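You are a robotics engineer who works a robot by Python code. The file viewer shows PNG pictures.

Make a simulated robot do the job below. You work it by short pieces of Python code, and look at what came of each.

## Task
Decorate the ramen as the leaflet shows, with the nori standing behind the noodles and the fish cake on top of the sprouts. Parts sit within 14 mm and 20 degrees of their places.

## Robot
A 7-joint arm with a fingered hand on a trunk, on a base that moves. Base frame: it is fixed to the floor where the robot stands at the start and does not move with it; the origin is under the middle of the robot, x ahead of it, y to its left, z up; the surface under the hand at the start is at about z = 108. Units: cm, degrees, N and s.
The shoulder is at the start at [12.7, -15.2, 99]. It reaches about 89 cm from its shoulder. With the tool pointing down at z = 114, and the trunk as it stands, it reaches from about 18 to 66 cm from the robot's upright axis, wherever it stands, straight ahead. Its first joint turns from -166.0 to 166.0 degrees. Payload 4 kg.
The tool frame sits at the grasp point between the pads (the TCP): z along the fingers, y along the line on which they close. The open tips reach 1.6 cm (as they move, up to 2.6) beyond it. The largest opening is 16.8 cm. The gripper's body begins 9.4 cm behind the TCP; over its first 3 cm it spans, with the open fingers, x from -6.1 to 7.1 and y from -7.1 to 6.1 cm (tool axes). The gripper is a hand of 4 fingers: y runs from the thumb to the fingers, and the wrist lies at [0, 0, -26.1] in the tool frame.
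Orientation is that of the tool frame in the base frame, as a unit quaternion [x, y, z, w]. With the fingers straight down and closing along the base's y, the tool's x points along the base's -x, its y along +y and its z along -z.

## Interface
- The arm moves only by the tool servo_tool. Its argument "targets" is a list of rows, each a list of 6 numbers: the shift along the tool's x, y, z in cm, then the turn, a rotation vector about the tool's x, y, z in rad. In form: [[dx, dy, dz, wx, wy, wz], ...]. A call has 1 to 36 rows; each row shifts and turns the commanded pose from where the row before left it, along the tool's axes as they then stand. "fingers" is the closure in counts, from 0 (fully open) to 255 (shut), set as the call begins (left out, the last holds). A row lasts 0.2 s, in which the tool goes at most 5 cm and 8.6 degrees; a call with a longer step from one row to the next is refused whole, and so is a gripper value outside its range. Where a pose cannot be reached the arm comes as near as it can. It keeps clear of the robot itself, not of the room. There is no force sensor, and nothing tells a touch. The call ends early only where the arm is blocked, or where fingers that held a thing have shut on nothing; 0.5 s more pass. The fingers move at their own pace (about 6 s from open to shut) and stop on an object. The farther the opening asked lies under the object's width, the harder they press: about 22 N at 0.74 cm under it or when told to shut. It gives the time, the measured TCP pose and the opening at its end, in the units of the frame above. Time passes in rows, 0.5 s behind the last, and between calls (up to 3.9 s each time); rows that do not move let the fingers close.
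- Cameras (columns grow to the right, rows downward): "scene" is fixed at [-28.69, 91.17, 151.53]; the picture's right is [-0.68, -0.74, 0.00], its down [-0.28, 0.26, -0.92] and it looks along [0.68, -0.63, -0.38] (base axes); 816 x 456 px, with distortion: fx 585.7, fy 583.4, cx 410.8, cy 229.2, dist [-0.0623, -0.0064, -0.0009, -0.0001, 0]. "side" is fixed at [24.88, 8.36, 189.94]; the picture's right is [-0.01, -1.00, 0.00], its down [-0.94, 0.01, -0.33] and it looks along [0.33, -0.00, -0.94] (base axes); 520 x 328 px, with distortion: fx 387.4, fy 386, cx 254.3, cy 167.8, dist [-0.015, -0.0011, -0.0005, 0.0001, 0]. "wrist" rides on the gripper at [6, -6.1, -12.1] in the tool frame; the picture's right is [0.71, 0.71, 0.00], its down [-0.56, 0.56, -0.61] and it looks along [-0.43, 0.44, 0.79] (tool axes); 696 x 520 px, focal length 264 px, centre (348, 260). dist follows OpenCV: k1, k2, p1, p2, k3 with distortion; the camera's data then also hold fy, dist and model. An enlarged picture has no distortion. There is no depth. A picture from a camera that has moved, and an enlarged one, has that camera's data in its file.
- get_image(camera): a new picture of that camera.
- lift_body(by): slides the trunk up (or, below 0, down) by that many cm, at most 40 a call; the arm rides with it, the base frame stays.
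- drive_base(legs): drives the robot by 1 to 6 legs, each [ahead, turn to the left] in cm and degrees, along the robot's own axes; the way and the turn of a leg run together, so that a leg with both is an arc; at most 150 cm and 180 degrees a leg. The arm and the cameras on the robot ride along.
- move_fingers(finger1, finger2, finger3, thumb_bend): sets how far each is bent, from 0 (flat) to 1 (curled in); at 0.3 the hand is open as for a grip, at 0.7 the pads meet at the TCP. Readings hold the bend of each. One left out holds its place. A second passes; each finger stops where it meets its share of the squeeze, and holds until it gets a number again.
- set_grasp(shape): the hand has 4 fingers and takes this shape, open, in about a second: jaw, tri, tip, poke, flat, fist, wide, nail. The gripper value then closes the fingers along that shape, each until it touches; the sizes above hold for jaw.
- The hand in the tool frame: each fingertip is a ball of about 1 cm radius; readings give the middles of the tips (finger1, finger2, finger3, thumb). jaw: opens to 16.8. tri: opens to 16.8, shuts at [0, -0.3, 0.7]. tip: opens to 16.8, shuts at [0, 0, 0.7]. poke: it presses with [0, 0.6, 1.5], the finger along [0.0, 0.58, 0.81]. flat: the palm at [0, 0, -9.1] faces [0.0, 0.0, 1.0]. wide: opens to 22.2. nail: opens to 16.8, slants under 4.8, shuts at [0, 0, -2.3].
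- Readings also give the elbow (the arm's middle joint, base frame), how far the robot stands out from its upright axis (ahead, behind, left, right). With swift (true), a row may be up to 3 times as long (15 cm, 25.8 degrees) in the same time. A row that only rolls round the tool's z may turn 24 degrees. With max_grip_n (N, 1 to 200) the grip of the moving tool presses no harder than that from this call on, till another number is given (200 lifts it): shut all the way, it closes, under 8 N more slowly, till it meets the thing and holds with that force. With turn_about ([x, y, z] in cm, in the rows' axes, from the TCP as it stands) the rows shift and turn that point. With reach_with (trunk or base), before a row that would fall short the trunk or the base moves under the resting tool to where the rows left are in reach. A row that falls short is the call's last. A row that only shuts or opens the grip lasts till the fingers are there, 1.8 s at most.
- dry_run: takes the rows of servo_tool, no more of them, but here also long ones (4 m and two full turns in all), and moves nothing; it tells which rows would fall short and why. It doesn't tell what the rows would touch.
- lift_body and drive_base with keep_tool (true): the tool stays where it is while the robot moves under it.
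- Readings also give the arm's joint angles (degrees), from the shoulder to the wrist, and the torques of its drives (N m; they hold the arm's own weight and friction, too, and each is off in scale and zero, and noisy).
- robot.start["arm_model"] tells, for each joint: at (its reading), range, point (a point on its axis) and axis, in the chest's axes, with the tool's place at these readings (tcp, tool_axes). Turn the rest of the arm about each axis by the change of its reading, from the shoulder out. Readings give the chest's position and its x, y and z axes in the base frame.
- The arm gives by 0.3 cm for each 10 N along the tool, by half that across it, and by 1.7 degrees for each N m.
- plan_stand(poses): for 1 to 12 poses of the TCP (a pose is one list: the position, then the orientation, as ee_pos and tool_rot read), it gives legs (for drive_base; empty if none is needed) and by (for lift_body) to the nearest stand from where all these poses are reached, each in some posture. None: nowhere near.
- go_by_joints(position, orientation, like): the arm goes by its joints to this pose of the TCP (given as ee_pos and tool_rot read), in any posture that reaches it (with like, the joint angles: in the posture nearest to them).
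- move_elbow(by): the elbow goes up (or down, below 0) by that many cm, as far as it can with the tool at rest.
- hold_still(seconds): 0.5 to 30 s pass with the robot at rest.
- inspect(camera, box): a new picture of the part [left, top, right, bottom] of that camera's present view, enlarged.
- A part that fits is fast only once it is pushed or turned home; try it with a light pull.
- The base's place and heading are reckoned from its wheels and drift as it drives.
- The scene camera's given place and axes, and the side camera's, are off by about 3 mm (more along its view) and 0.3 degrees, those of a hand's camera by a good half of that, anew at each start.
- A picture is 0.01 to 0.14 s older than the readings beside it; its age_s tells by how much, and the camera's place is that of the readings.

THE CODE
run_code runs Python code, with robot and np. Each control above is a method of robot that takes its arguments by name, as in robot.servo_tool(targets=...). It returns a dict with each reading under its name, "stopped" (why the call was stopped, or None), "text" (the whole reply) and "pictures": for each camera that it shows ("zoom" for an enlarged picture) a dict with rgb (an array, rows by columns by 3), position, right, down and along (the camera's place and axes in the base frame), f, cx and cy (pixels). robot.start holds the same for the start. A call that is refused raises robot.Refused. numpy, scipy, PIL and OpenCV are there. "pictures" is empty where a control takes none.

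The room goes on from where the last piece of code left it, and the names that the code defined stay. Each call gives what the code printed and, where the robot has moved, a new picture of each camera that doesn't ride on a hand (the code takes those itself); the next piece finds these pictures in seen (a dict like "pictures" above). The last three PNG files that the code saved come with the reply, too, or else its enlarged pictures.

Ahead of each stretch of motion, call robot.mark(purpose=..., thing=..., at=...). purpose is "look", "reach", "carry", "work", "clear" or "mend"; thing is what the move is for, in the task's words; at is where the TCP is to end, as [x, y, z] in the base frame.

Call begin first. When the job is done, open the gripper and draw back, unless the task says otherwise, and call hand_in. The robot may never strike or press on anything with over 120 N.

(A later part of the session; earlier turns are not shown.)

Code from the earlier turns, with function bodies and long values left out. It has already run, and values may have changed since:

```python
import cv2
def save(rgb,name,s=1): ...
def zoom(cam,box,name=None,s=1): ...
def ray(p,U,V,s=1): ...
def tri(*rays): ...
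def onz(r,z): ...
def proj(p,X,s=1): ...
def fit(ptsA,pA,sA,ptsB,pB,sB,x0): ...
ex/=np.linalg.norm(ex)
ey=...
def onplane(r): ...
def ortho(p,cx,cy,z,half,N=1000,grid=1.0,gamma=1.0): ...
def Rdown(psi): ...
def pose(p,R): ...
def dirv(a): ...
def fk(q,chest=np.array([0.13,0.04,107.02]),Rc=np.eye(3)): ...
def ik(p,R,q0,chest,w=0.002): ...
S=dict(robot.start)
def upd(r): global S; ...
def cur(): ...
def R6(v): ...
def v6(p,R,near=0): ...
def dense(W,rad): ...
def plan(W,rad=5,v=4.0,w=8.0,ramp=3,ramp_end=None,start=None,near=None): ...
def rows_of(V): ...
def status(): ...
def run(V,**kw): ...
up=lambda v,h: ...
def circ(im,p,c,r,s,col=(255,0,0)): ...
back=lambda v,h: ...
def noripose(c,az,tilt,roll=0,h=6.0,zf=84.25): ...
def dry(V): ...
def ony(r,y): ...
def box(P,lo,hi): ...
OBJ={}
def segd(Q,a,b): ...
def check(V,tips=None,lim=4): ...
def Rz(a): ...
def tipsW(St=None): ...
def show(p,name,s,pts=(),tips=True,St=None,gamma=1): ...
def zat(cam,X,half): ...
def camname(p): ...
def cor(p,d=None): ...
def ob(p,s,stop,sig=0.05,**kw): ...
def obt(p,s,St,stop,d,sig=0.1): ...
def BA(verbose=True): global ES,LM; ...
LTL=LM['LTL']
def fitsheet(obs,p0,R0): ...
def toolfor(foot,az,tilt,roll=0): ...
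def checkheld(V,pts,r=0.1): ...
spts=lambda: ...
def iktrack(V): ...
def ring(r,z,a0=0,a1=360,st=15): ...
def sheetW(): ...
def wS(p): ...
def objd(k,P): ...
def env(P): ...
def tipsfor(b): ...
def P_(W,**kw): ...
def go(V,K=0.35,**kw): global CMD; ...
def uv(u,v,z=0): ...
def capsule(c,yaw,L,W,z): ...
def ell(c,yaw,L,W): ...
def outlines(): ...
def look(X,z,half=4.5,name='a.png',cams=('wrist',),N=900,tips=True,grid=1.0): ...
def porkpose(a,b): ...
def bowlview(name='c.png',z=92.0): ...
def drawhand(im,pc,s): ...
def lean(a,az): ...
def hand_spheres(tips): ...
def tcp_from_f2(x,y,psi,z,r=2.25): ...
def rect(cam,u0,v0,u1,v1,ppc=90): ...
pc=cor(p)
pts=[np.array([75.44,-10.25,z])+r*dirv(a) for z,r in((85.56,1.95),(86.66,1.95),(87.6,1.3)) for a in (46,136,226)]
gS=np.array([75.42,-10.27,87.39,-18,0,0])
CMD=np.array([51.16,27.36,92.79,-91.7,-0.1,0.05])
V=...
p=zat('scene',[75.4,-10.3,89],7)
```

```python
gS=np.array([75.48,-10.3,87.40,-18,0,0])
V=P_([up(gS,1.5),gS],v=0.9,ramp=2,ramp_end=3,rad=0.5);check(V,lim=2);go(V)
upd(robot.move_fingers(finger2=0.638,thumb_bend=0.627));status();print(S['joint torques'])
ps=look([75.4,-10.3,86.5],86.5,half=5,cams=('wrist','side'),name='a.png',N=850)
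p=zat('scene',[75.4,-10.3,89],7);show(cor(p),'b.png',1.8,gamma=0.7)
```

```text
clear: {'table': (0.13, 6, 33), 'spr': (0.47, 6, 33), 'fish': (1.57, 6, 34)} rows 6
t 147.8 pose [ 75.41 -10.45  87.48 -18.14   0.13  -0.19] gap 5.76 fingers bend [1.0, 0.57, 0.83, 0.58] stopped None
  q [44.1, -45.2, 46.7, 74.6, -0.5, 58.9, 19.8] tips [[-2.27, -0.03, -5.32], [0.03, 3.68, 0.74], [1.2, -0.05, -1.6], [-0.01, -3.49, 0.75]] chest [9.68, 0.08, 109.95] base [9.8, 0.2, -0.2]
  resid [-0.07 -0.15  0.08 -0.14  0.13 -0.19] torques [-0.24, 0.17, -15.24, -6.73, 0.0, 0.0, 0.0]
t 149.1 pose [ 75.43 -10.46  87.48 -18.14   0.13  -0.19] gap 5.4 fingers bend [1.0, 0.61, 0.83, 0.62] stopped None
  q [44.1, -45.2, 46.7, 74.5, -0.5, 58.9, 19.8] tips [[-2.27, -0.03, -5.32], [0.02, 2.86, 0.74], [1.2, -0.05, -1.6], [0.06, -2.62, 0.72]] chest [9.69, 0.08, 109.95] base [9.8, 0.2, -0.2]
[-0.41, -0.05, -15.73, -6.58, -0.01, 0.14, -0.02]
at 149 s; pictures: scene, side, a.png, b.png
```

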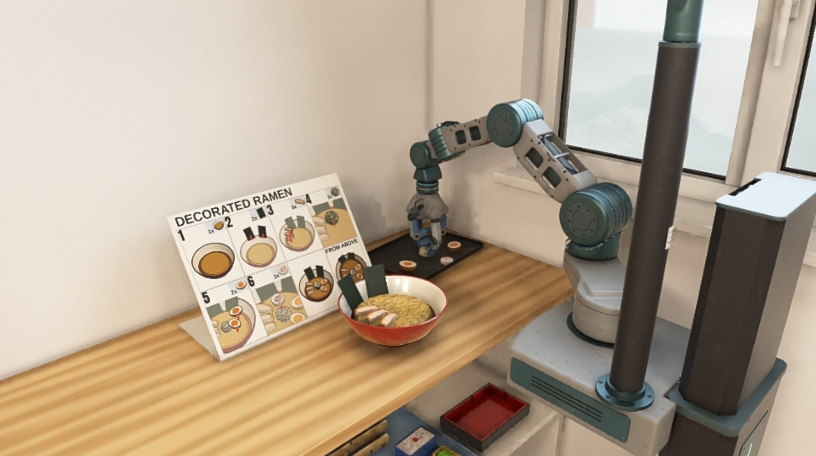

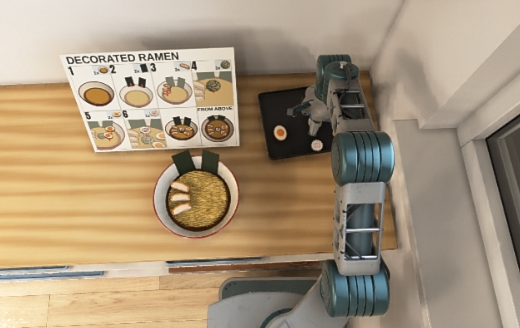

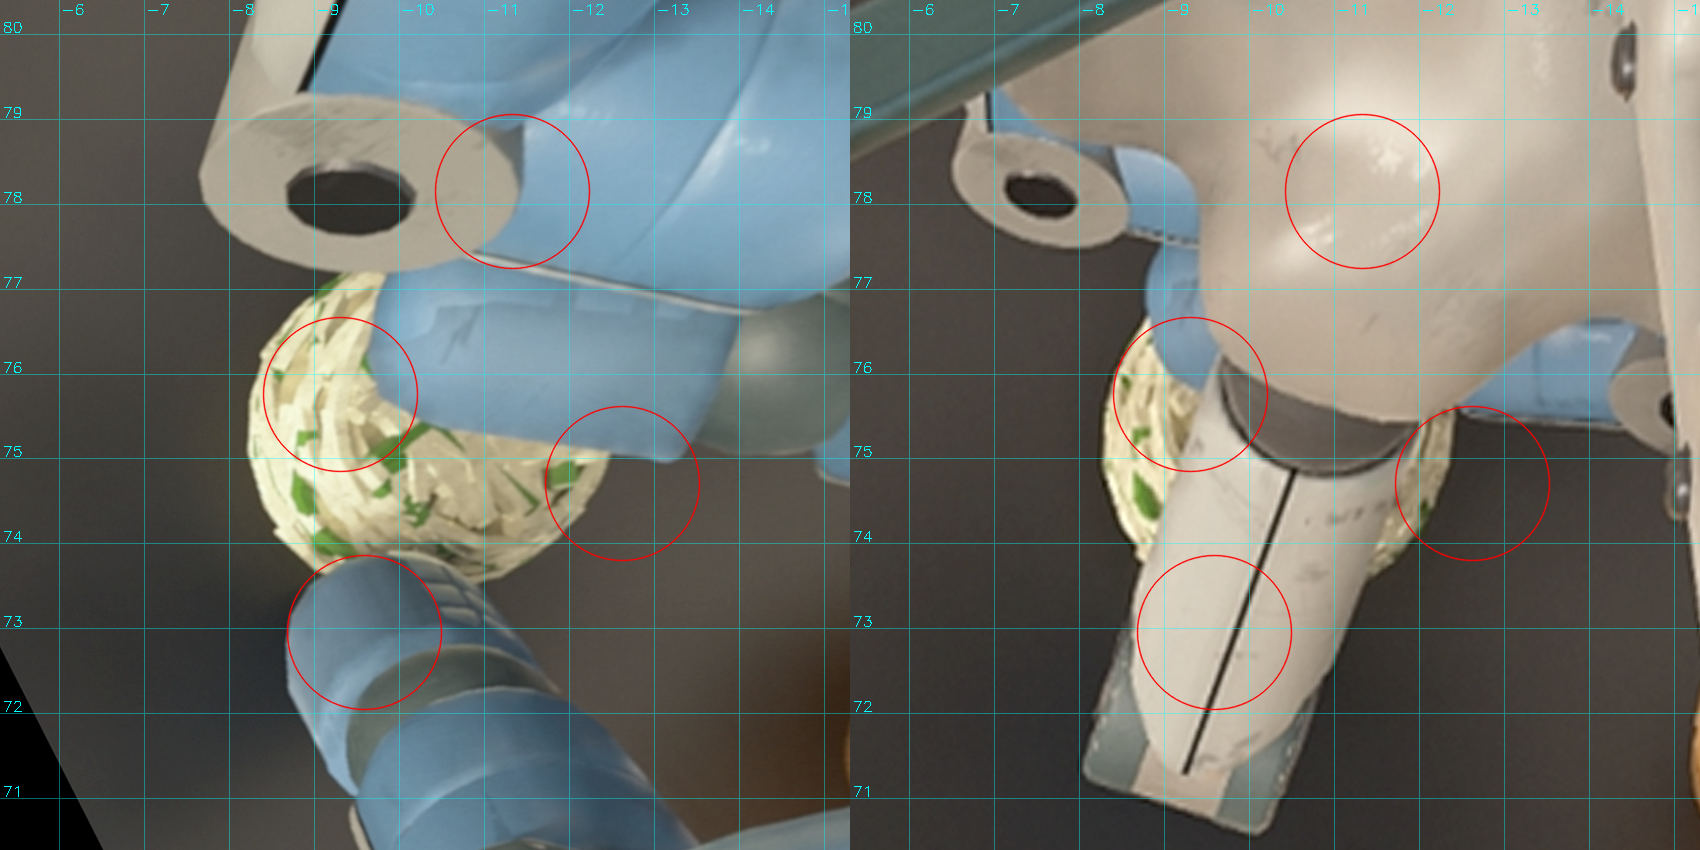

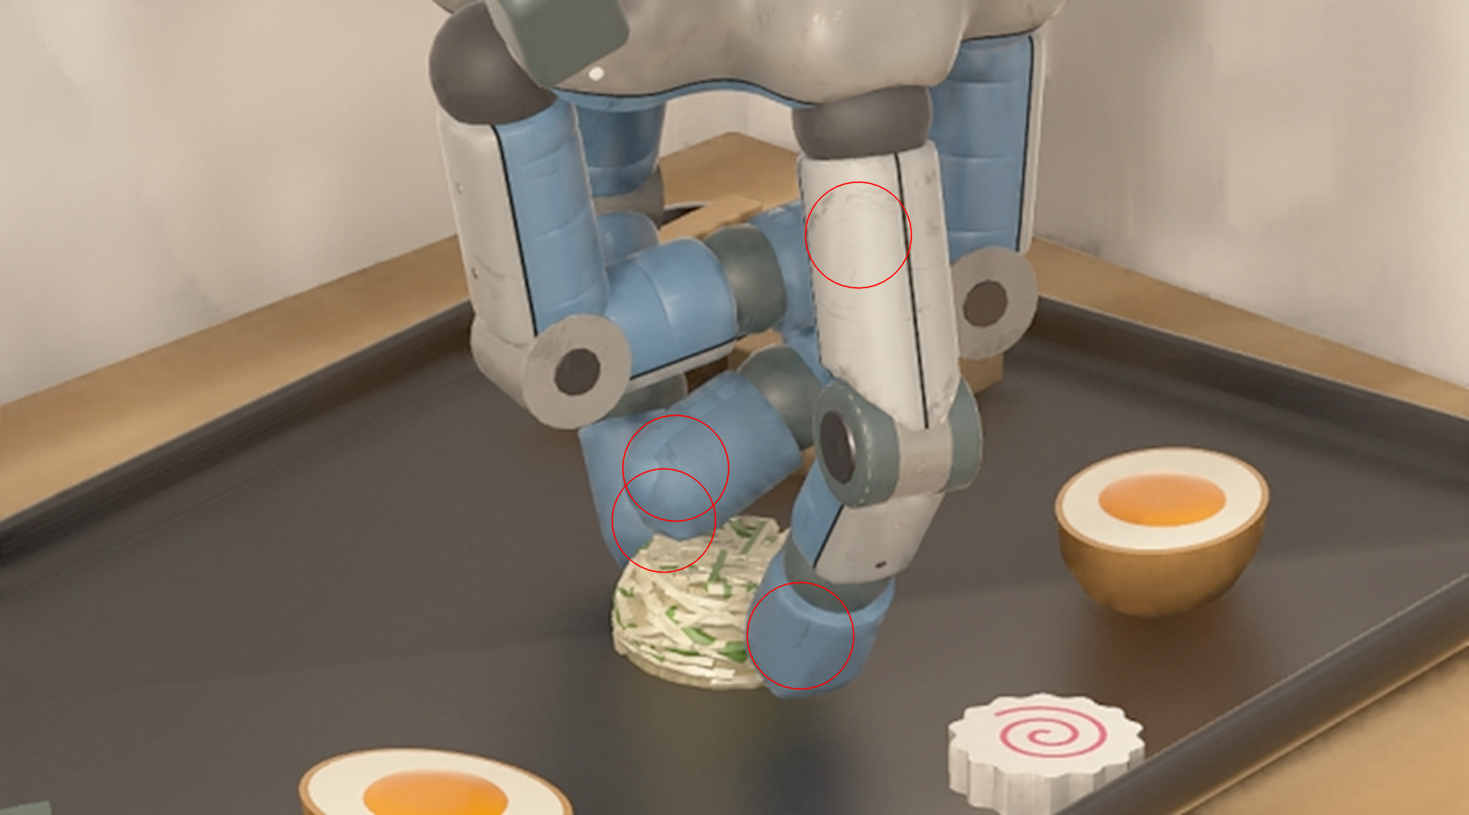

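```python
upd(robot.hold_still(seconds=1.0));status();print(S['joint torques'])
ps=look([75.4,-10.3,86.5],86.5,half=5,cams=('wrist','side'),name='a.png',N=850)
p=zat('scene',[75.4,-10.3,89],7);show(cor(p),'b.png',1.8,gamma=0.7)
```

```text
t 150.1 pose [ 75.44 -10.46  87.52 -18.14   0.13  -0.19] gap 5.47 fingers bend [1.0, 0.62, 0.83, 0.62] stopped None
  q [44.1, -45.2, 46.7, 74.5, -0.5, 58.9, 19.8] tips [[-2.27, -0.03, -5.32], [0.07, 2.51, 0.62], [1.2, -0.05, -1.6], [0.02, -2.69, 0.66]] chest [9.68, 0.08, 109.95] base [9.8, 0.2, -0.2]
[-0.55, -0.01, -15.17, -6.24, -0.08, 0.23, 0.0]
at 150 s; pictures: scene, side, a.png, b.png
```

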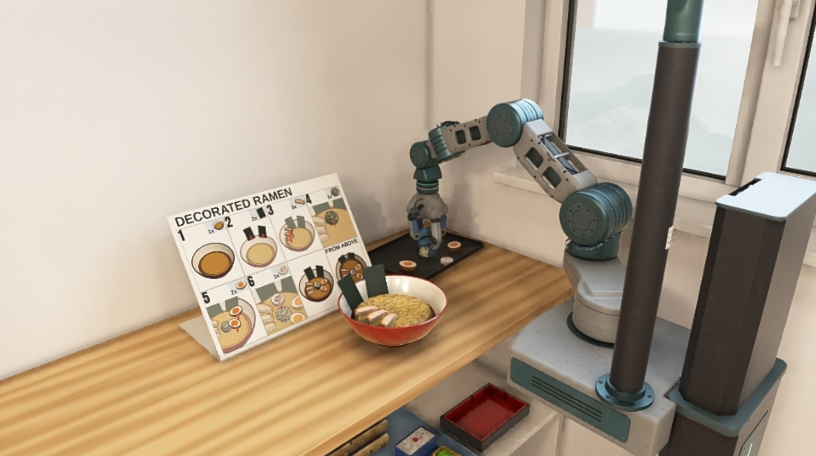

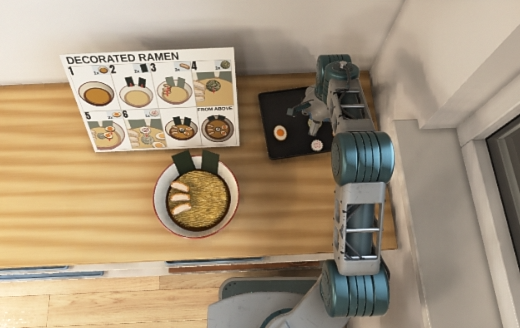

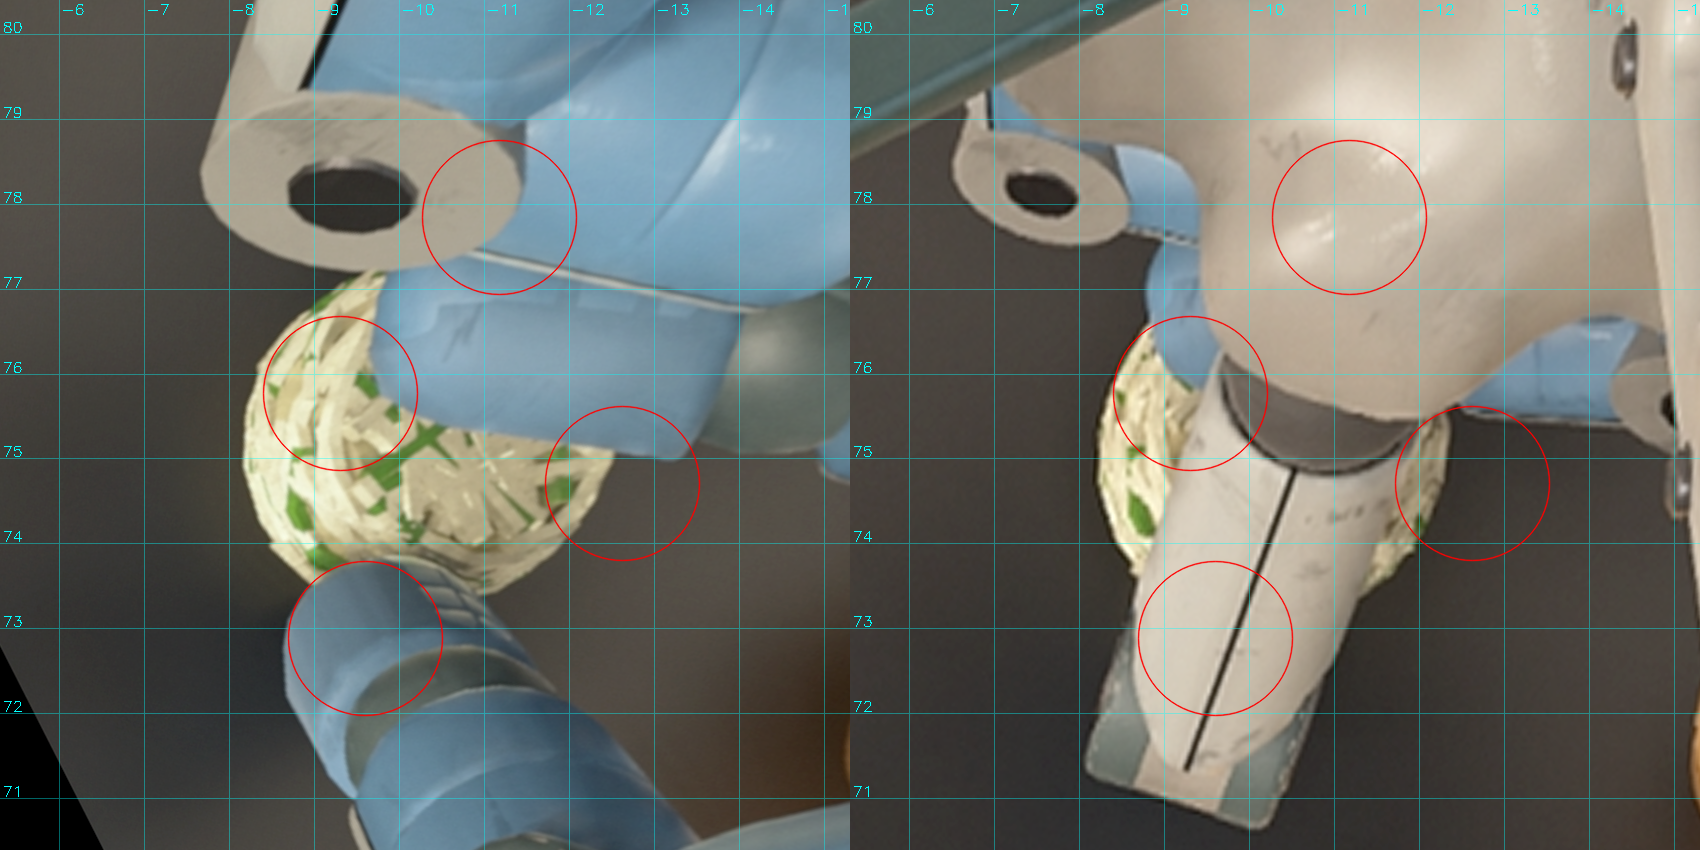

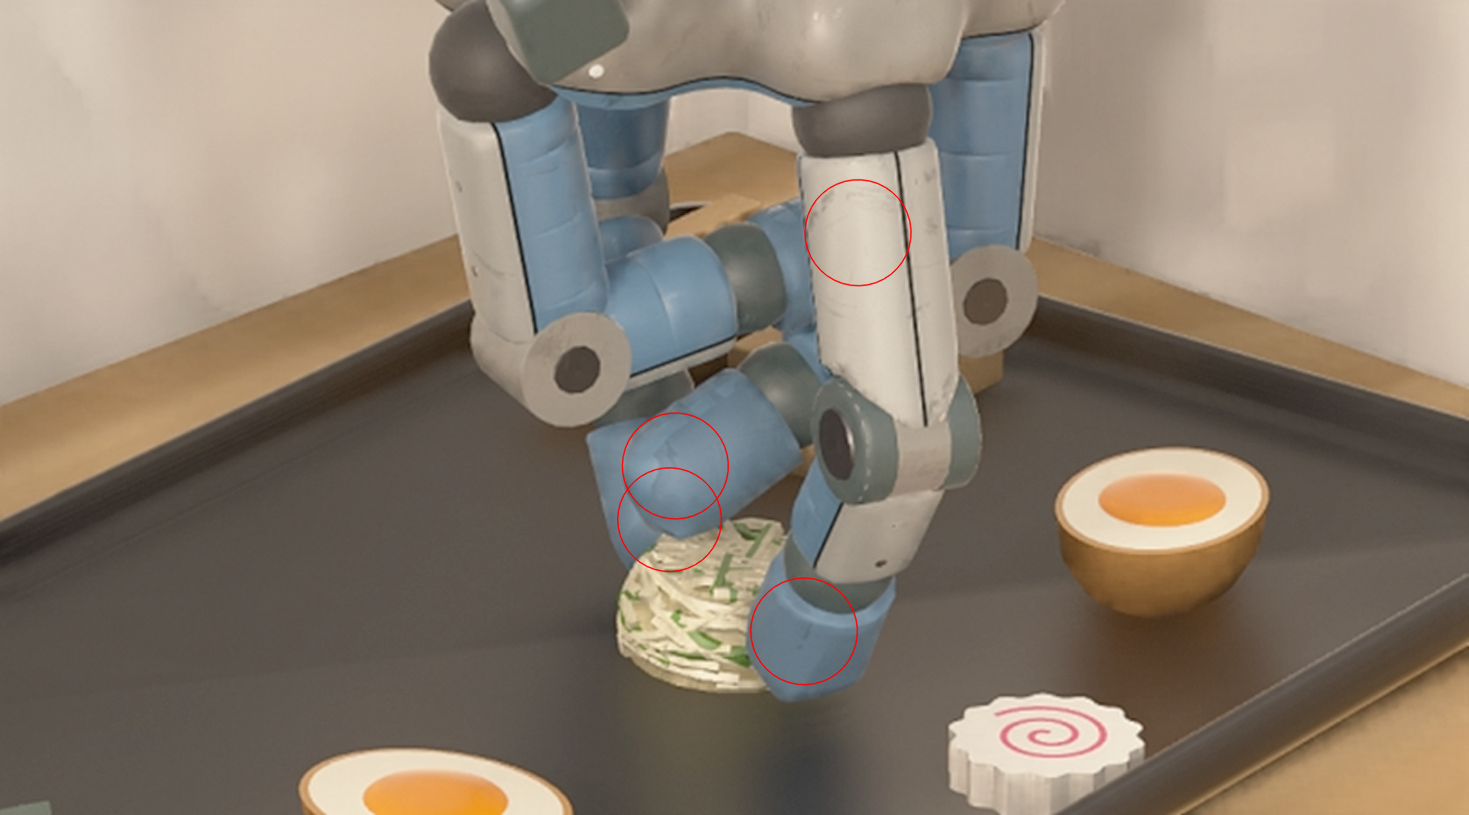

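```python
vS=np.array([51.2,22.35,93.05,8,0,0])
robot.mark(purpose='carry',thing='sprouts',at=[float(x) for x in vS[:3]])
V=np.array([up(CMD,dz) for dz in (0,0.06,0.2,0.45,0.8,1.2)]);go(V)
X=np.array(S['ee_pos'])-[0,0,1.0]
ps=look(X,X[2],half=5,cams=('wrist','side'),name='a.png',N=850)
p=zat('scene',[75.4,-10.3,89],7);show(cor(p),'b.png',1.8,gamma=0.7)
```

```text
t 151.5 pose [ 75.39 -10.46  88.64 -18.14   0.13  -0.19] gap 5.48 fingers bend [1.0, 0.62, 0.83, 0.62] stopped None
  q [45.2, -46.6, 46.0, 73.1, -0.6, 61.0, 20.1] tips [[-2.27, -0.03, -5.32], [0.07, 2.51, 0.62], [1.2, -0.05, -1.6], [-0.02, -2.69, 0.8]] chest [9.69, 0.1, 109.88] base [9.8, 0.2, -0.2]
  resid [-0.07 -0.11  0.01 -0.09  0.09 -0.12] torques [-0.6, 0.52, -15.56, -6.84, 0.09, 0.2, 0.01]
at 151 s; pictures: scene, side, a.png, b.png
```

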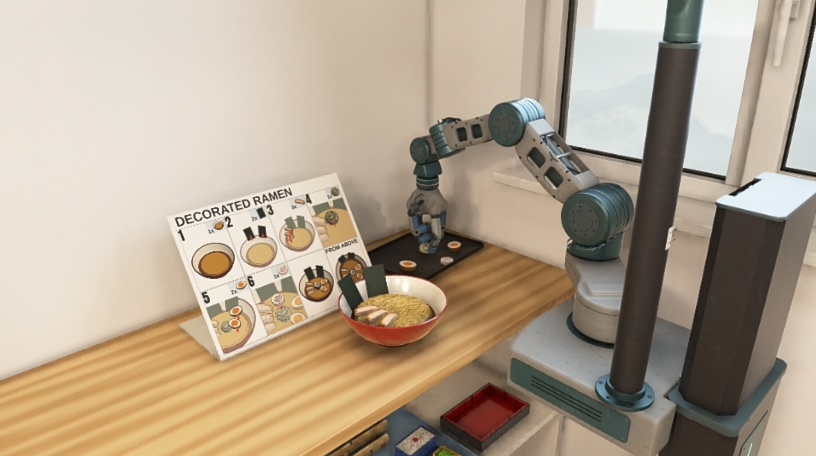

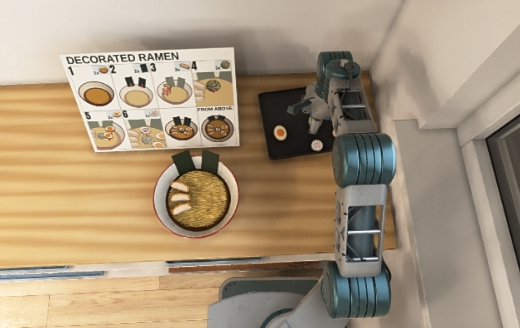

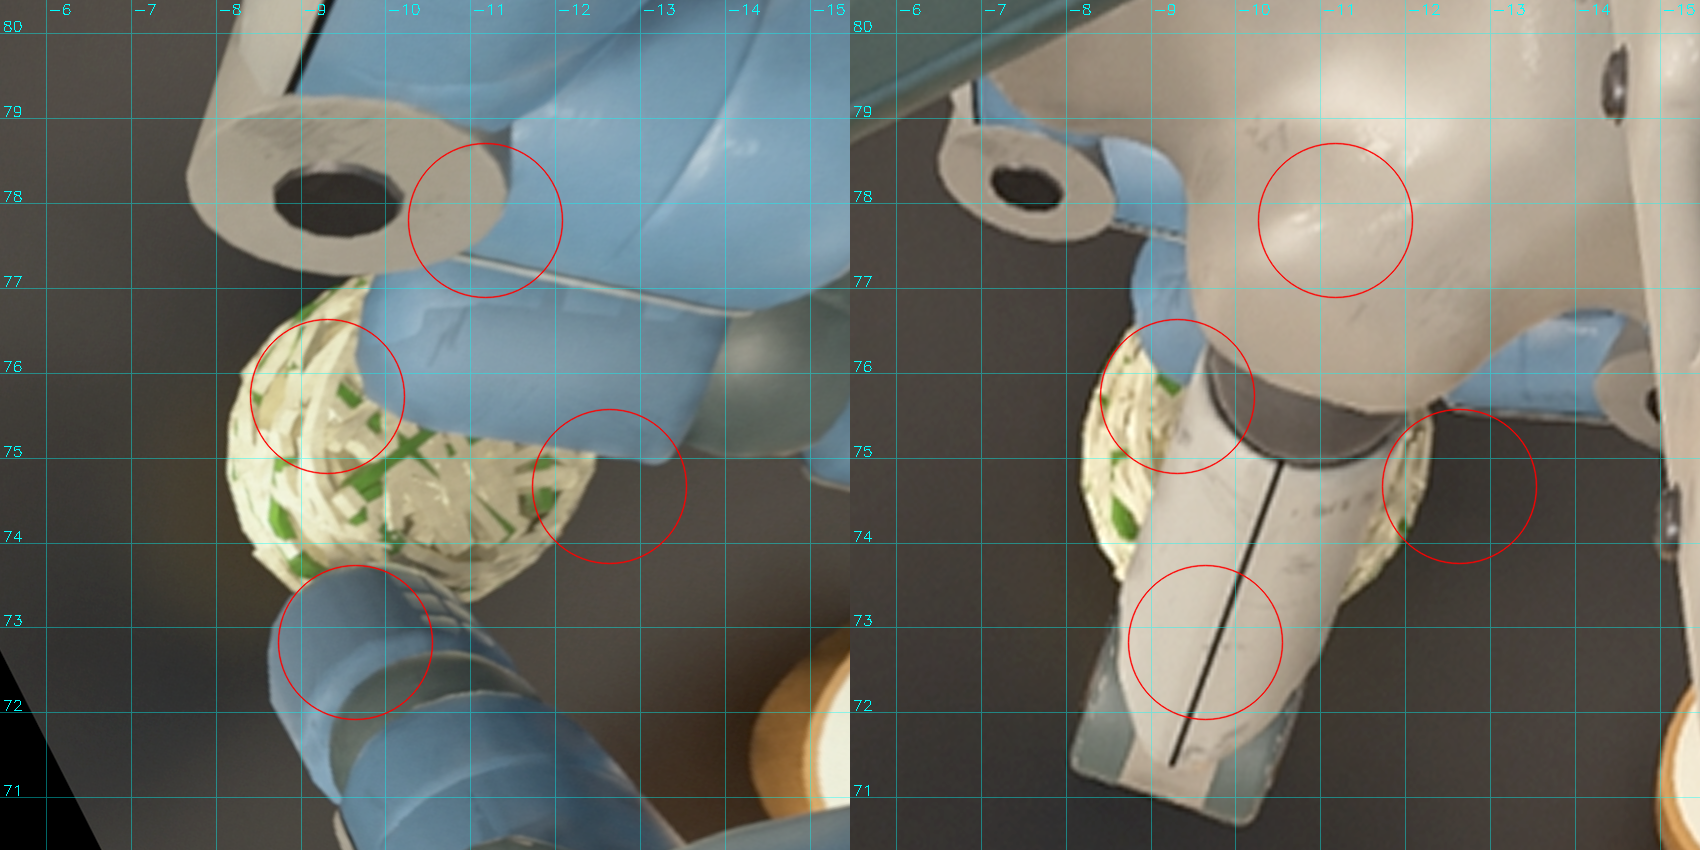

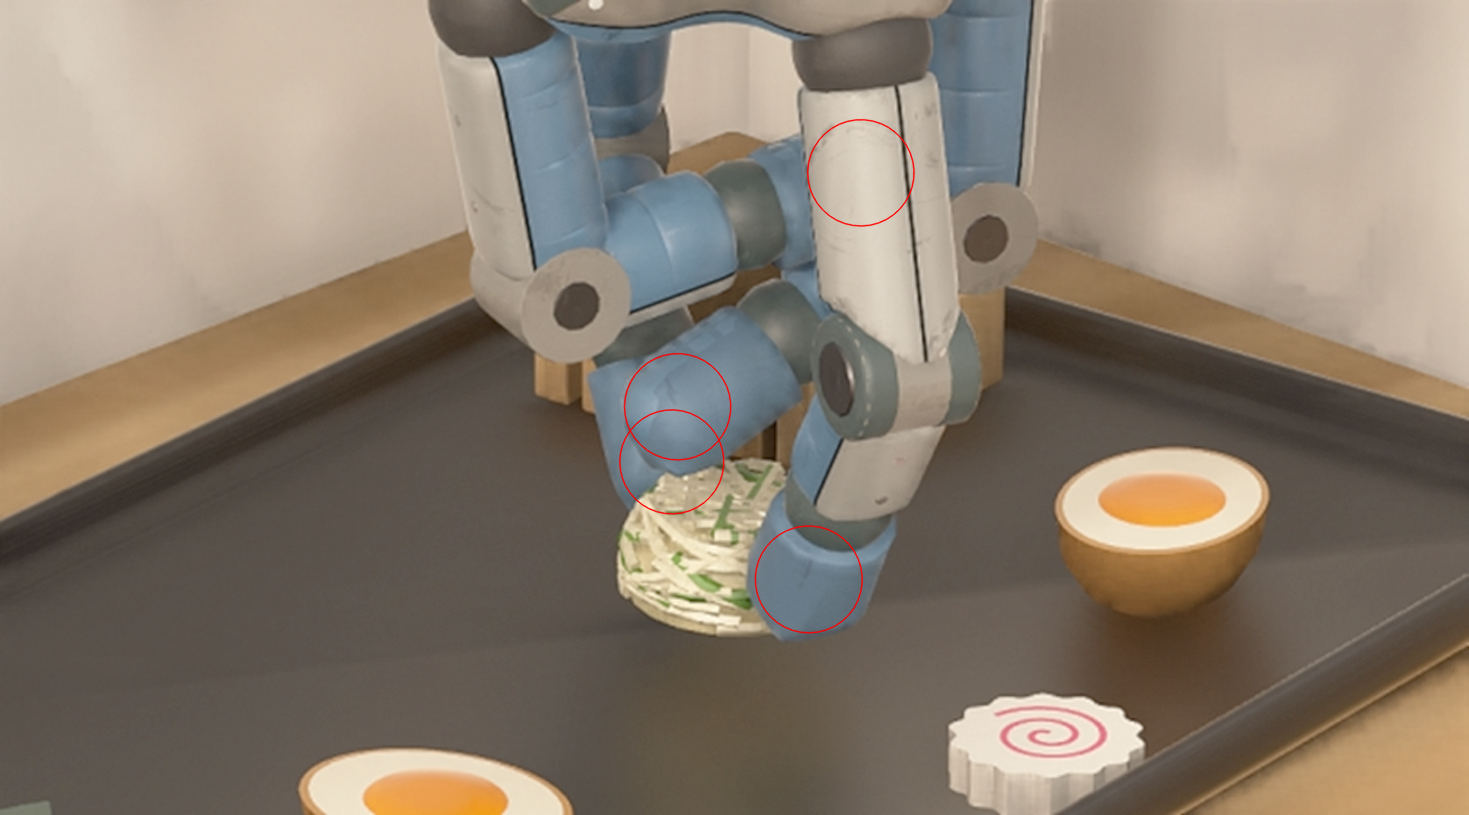

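```python
OBJ.pop('spr',None)
vS=np.array([51.34,22.26,93.17,8,0,0])
V=P_([np.array([74.3,-9.3,92,-17,0,0]),np.array([62,2,98,-8,0,0]),np.array([51.5,14,98.5,3,0,0]),vS+[-0.2,-0.8,4.8,0,0,0],up(vS,1.8)],w=6.5,v=3.3,rad=5,ramp=4,ramp_end=4)
check(V);checkheld(V,[[2*np.cos(a),2*np.sin(a)-0.2,2.05] for a in np.arange(0,6.3,0.5)]);check(vS,lim=3)
go(V)
X=np.array(S['ee_pos'])-[0,0,1.2]
ps=look(X,X[2],half=6,cams=('wrist','side'),name='a.png',N=850)
p=zat('scene',[52,23,94],9);show(cor(p),'b.png',1.8)
```

```text
clear: {'table': (1.32, 0, 33), 'bowl': (2.88, 13, 33), 'noodles': (2.3, 18, 33), 'eR': (3.51, 0, 27), 'fish': (2.64, 0, 34), 'p3': (2.09, 18, 33), 'p1': (2.14, 18, 11), 'p2': (2.52, 18, 11)} rows 18
held clear {'table': (0.93, 0), 'bowl': (2.48, 12), 'noodles': (1.92, 18), 'p3': (1.06, 18), 'p1': (1.48, 18), 'p2': (0.84, 18)}
clear: {'noodles': (0.5, 0, 33), 'p3': (1.22, 0, 33), 'p1': (1.13, 0, 11), 'p2': (1.76, 0, 11)} rows 0
t 155.3 pose [51.34 22.23 94.91  8.03  0.24  0.1 ] gap 5.48 fingers bend [1.0, 0.62, 0.83, 0.62] stopped None
  q [33.5, -88.7, 19.9, 102.9, -0.1, 57.5, 47.3] tips [[-2.27, -0.03, -5.32], [0.07, 2.51, 0.62], [1.2, -0.05, -1.6], [-0.02, -2.69, 0.8]] chest [9.69, 0.09, 109.96] base [9.8, 0.2, -0.2]
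  resid [ 0.   -0.03 -0.06  0.03  0.24  0.1 ] torques [0.12, -0.2, -11.66, -6.2, -0.02, -0.03, 0.01]
at 155 s; pictures: scene, side, a.png, b.png
```

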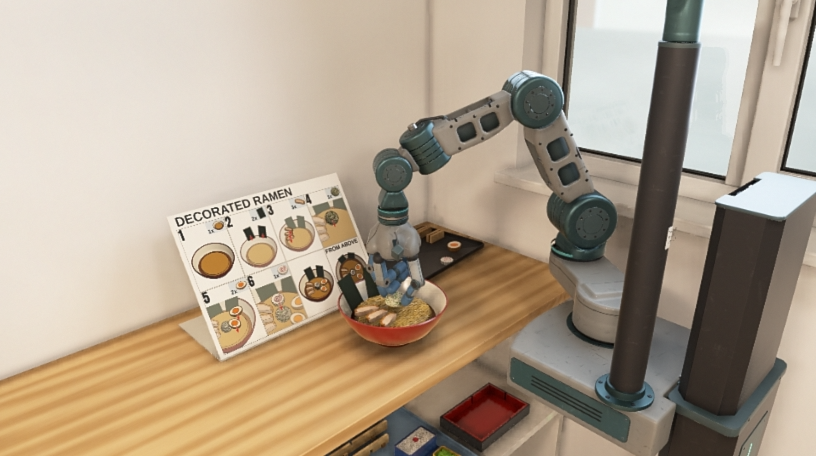

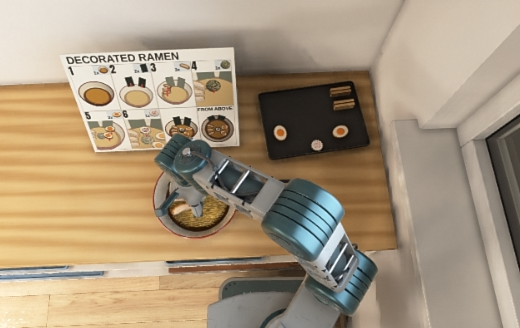

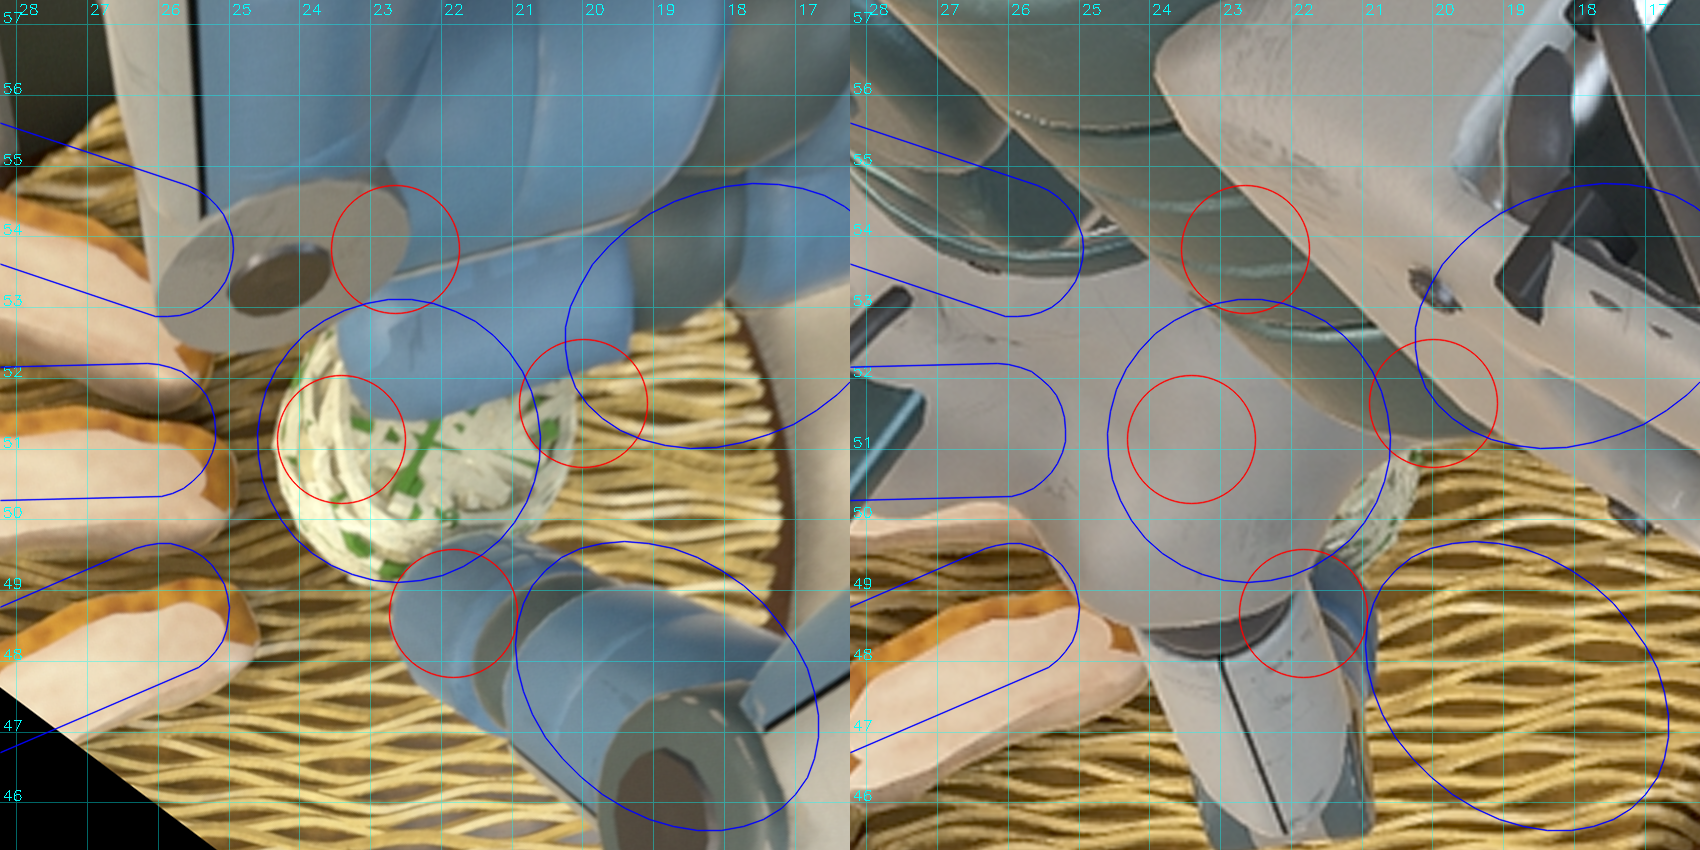

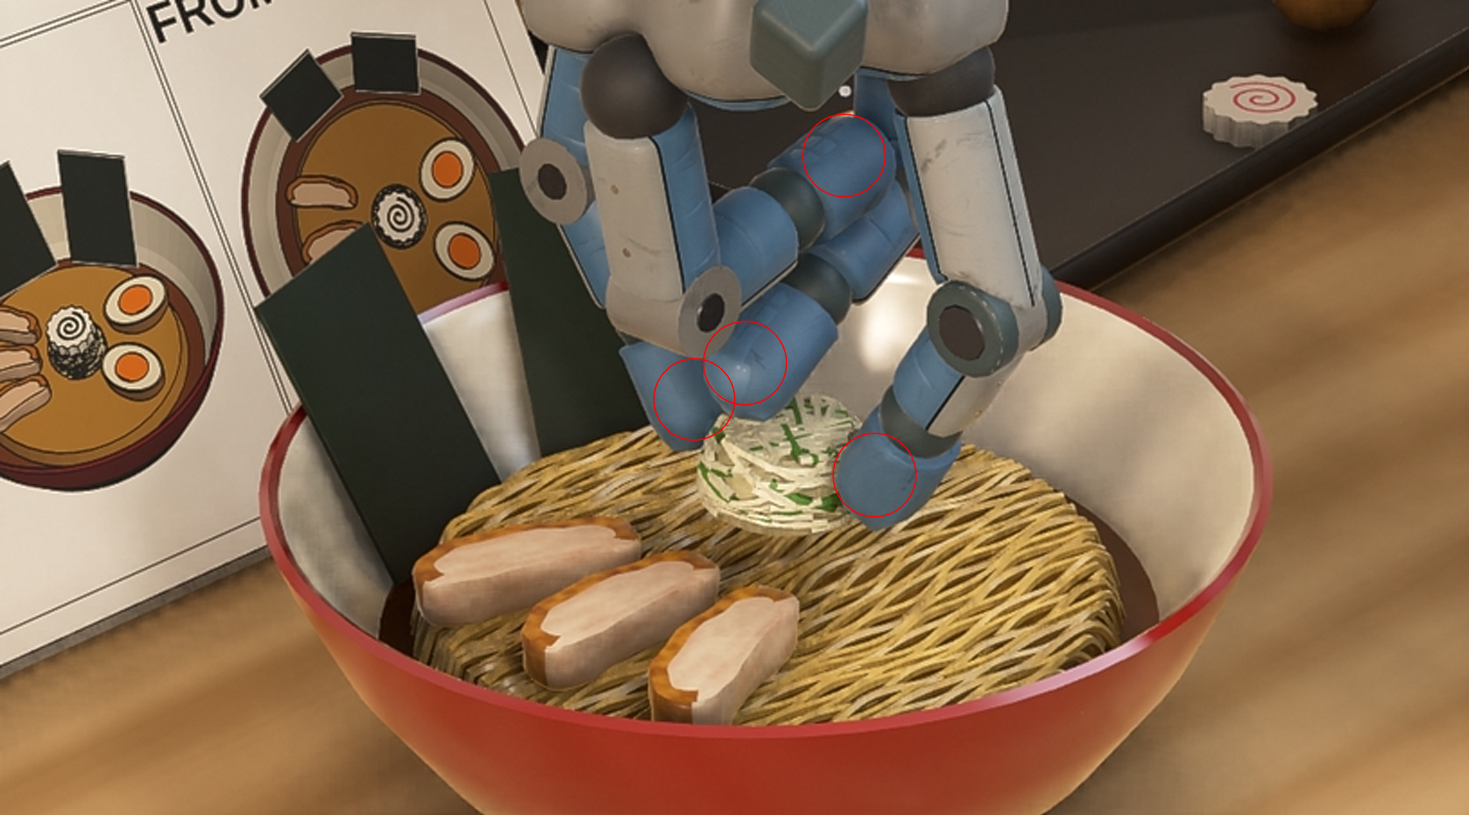

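```python
vS=np.array([51.38,22.38,93.15,8,0,0])
V=P_([vS],v=0.6,ramp=2,ramp_end=3);go(V)
p=zat('scene',[52,23,94],9);show(cor(p),'a.png',1.8)
robot.mark(purpose='clear',thing='sprouts',at=[51.5,21.0,98.0])
upd(robot.move_fingers(finger2=0.592,thumb_bend=0.59));status();print(S['joint torques'])
p=zat('scene',[52,23,94],9);show(cor(p),'b.png',1.8)
p=cor(zat('side',[71.7,-8.5,87.3],12.5));save(ortho(p,71.7,-8.6,87.31,12,1680,gamma=0.7,grid=1)[560:1280],'c.png')
```

```text
t 157.0 pose [51.32 22.54 93.    8.03  0.24  0.1 ] gap 5.38 fingers bend [1.0, 0.62, 0.83, 0.61] stopped None
  q [33.4, -88.7, 21.9, 103.9, -0.1, 54.4, 47.4] tips [[-2.27, -0.03, -5.32], [0.07, 2.51, 0.62], [1.2, -0.05, -1.6], [0.1, -2.63, 0.54]] chest [9.69, 0.09, 109.96] base [9.8, 0.2, -0.2]
  resid [-0.06  0.16 -0.15  0.03  0.24  0.1 ] torques [-0.14, -0.26, -11.27, -6.01, 0.13, -0.06, 0.0]
t 158.4 pose [51.32 22.53 92.99  8.03  0.24  0.1 ] gap 5.66 fingers bend [1.0, 0.59, 0.83, 0.59] stopped None
  q [33.4, -88.8, 21.8, 104.0, -0.1, 54.3, 47.4] tips [[-2.27, -0.03, -5.32], [0.0, 3.29, 0.75], [1.2, -0.05, -1.6], [0.03, -3.24, 0.73]] chest [9.68, 0.09, 109.96] base [9.8, 0.2, -0.2]
[-0.31, -0.15, -11.35, -6.18, 0.01, 0.06, 0.0]
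at 158 s; pictures: scene, side, a.png, b.png, c.png
```

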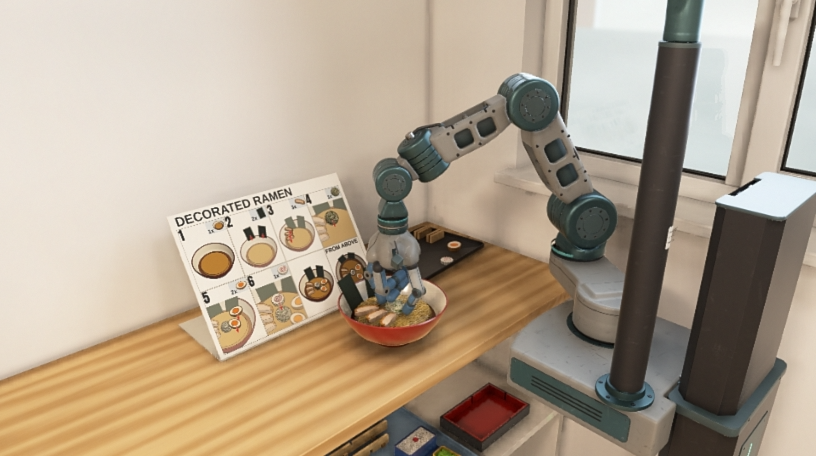

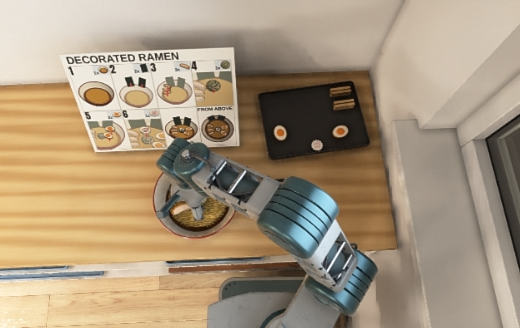

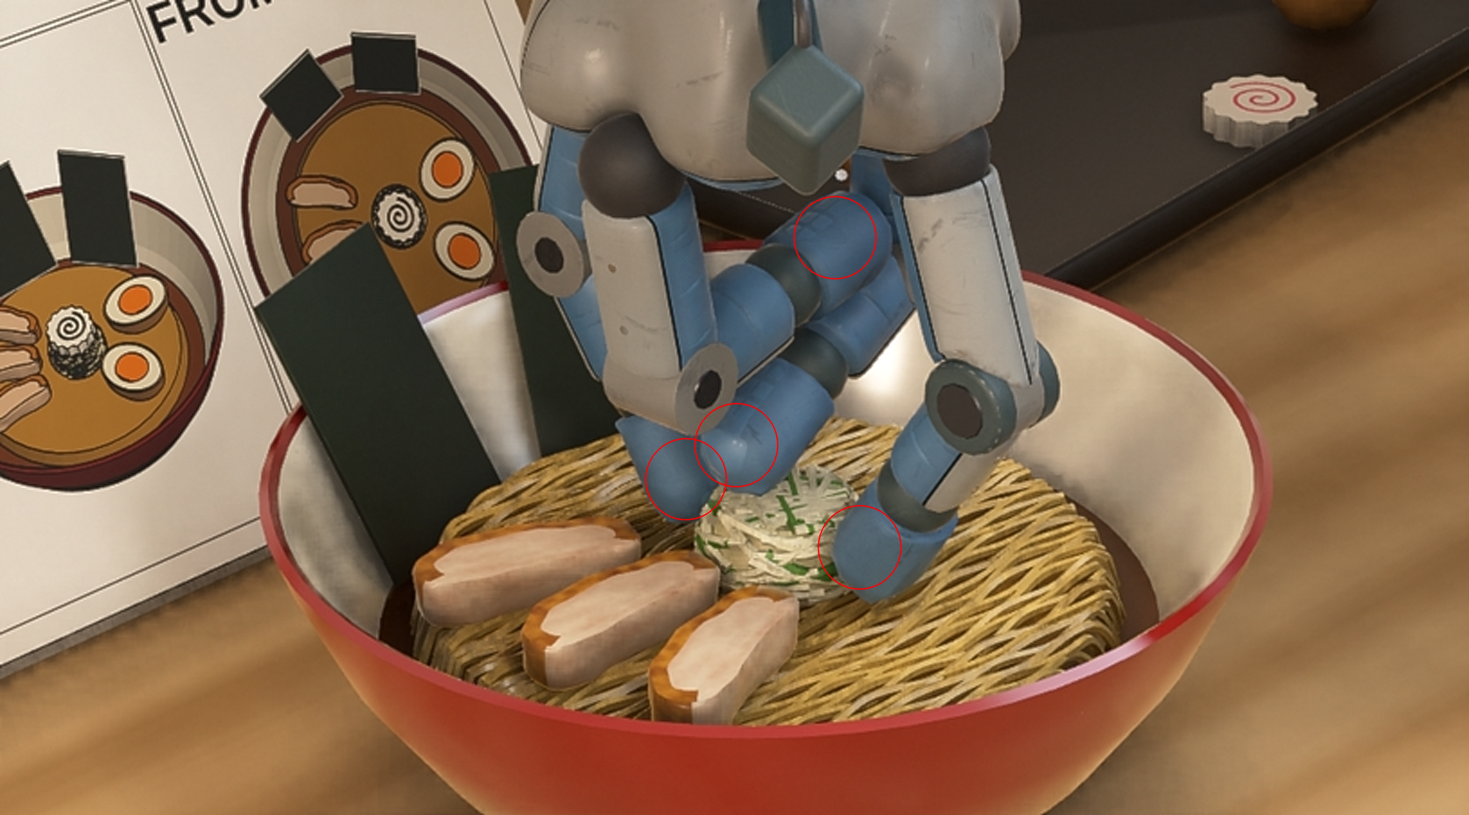

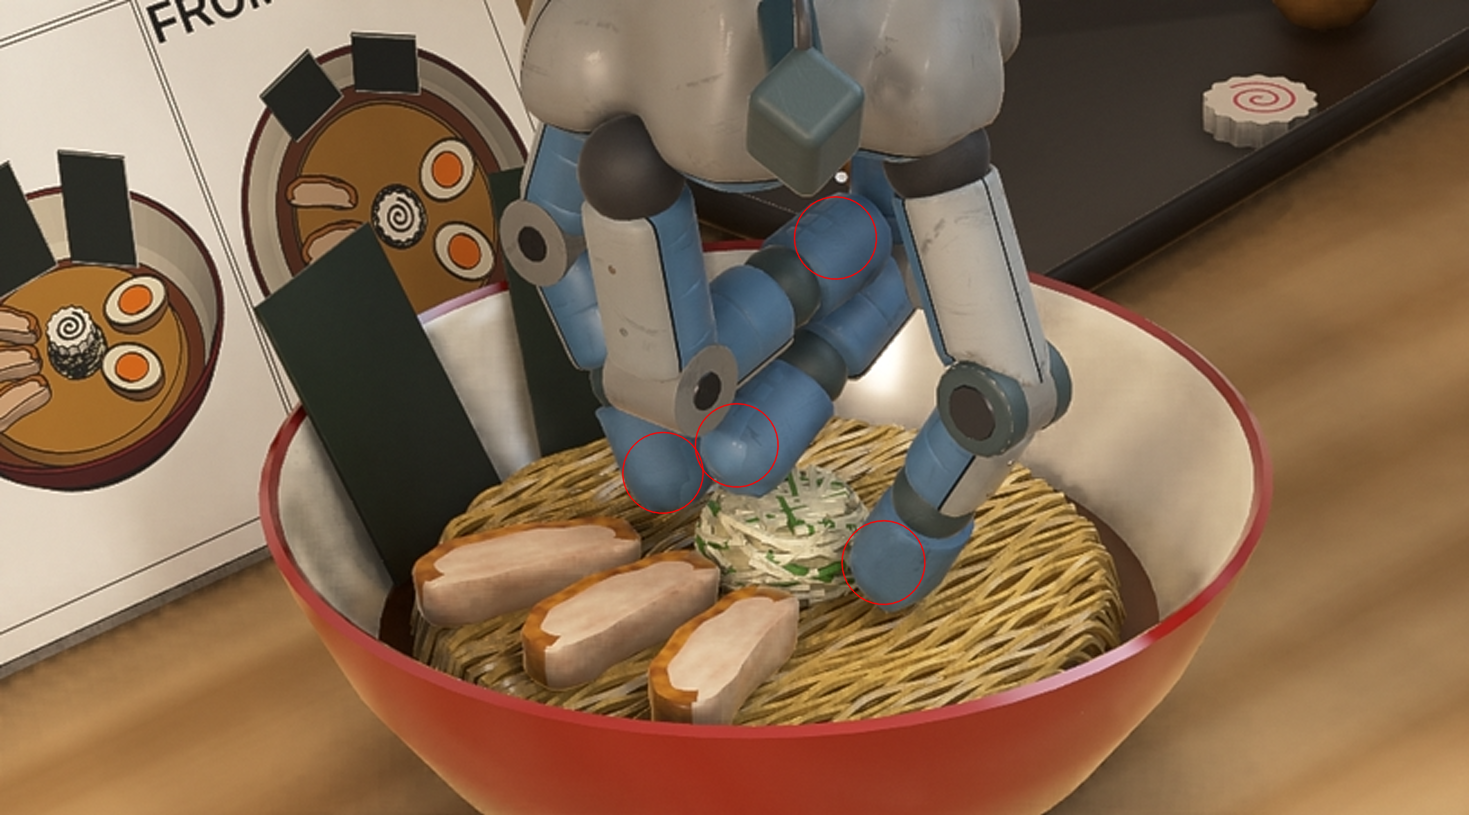

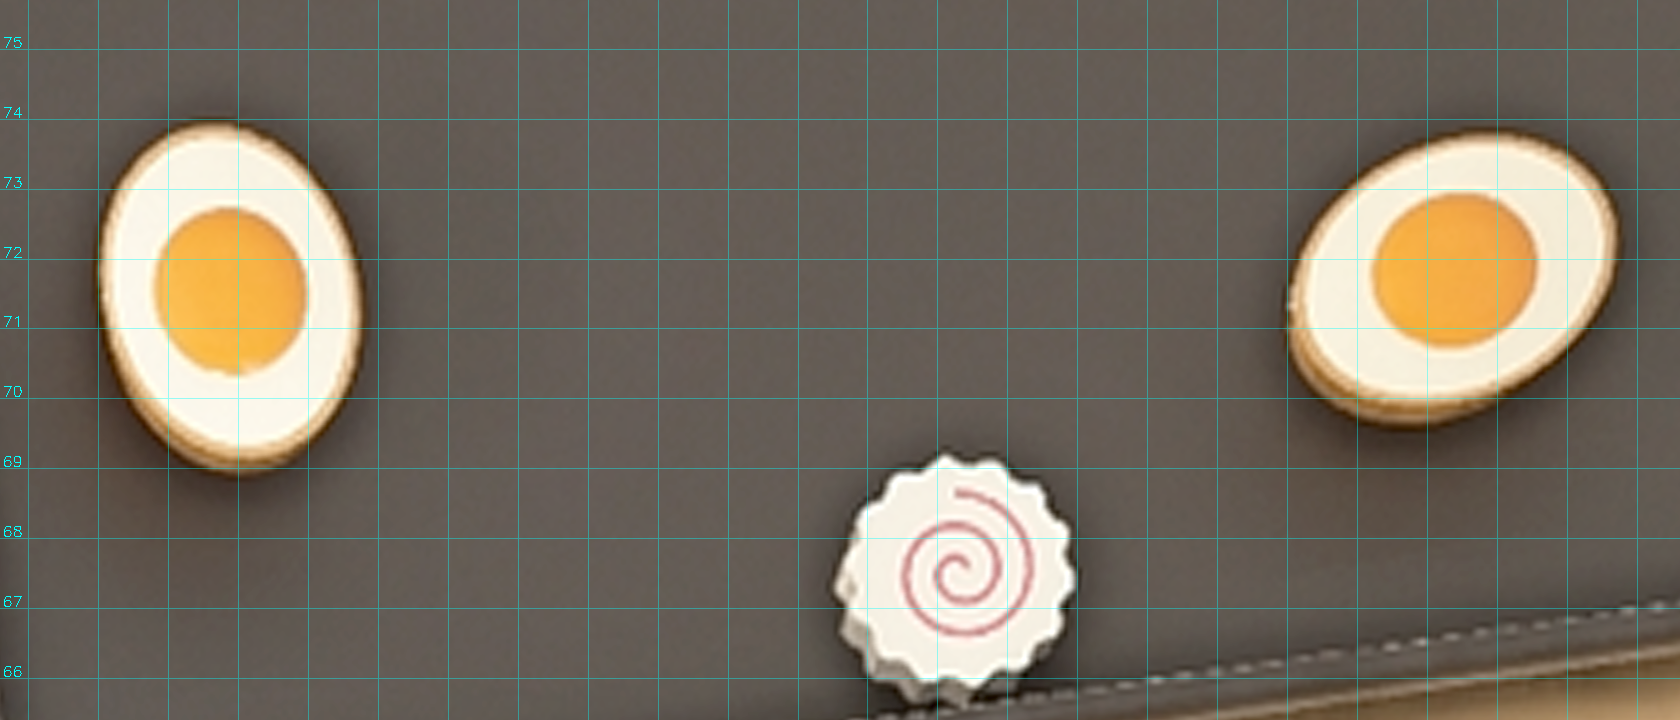

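```python
OBJ['spr']=(np.array([51.1,22.42,92.15]),np.eye(3),np.array([2,2,1.02]))
gE=np.array([71.84,-17.39,87.6,27,0,0])
V=P_([up(CMD,3.0),np.array([51.8,19.5,98.3,9,0,0]),np.array([58,4,98,16,0,0]),np.array([69,-13.5,95,25,0,0]),up(gE,5),up(gE,2.2)],w=8,v=4,rad=3.5,ramp=4.5,ramp_end=2.2)
V=np.vstack([V,[up(gE,h) for h in (1.45,0.8,0.3,0.05,0)]]);check(V);print(np.diff(V[-10:,2]))
robot.mark(purpose='reach',thing='egg half',at=[float(x) for x in gE[:3]])
go(V)
ps=look([71.8,-17.4,87.3],87.3,half=5,cams=('wrist','side'),name='a.png',N=850)
p=zat('scene',[71.8,-17.4,89],7);show(cor(p),'b.png',1.8,gamma=0.7)
bowlview('c.png',92.2)
```

```text
clear: {'table': (0.33, 21, 11), 'bowl': (2.71, 6, 11), 'noodles': (0.47, 0, 11), 'holdN': (3.01, 21, 14), 'eR': (0.48, 21, 33), 'nL': (3.56, 0, 16), 'nR': (3.47, 5, 12), 'p3': (1.14, 0, 33), 'p1': (0.78, 0, 11), 'p2': (1.81, 0, 22), 'spr': (0.02, 0, 33)} rows 21
[-0.81 -1.7  -2.35 -0.91 -0.75 -0.65 -0.5  -0.25 -0.05]
t 162.8 pose [ 71.88 -17.29  87.62  27.17  -0.08   0.32] gap 5.66 fingers bend [1.0, 0.59, 0.83, 0.59] stopped None
  q [54.3, -49.7, 43.5, 79.8, 0.5, 56.5, -32.1] tips [[-2.27, -0.03, -5.32], [-0.01, 3.3, 0.65], [1.2, -0.05, -1.6], [0.03, -3.24, 0.73]] chest [9.71, -0.06, 110.0] base [9.8, 0.2, -0.2]
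  resid [ 0.04  0.1   0.02  0.17 -0.08  0.32] torques [-0.1, 0.01, -15.16, -6.17, 0.05, 0.02, -0.02]
at 163 s; pictures: scene, side, a.png, b.png, c.png
```

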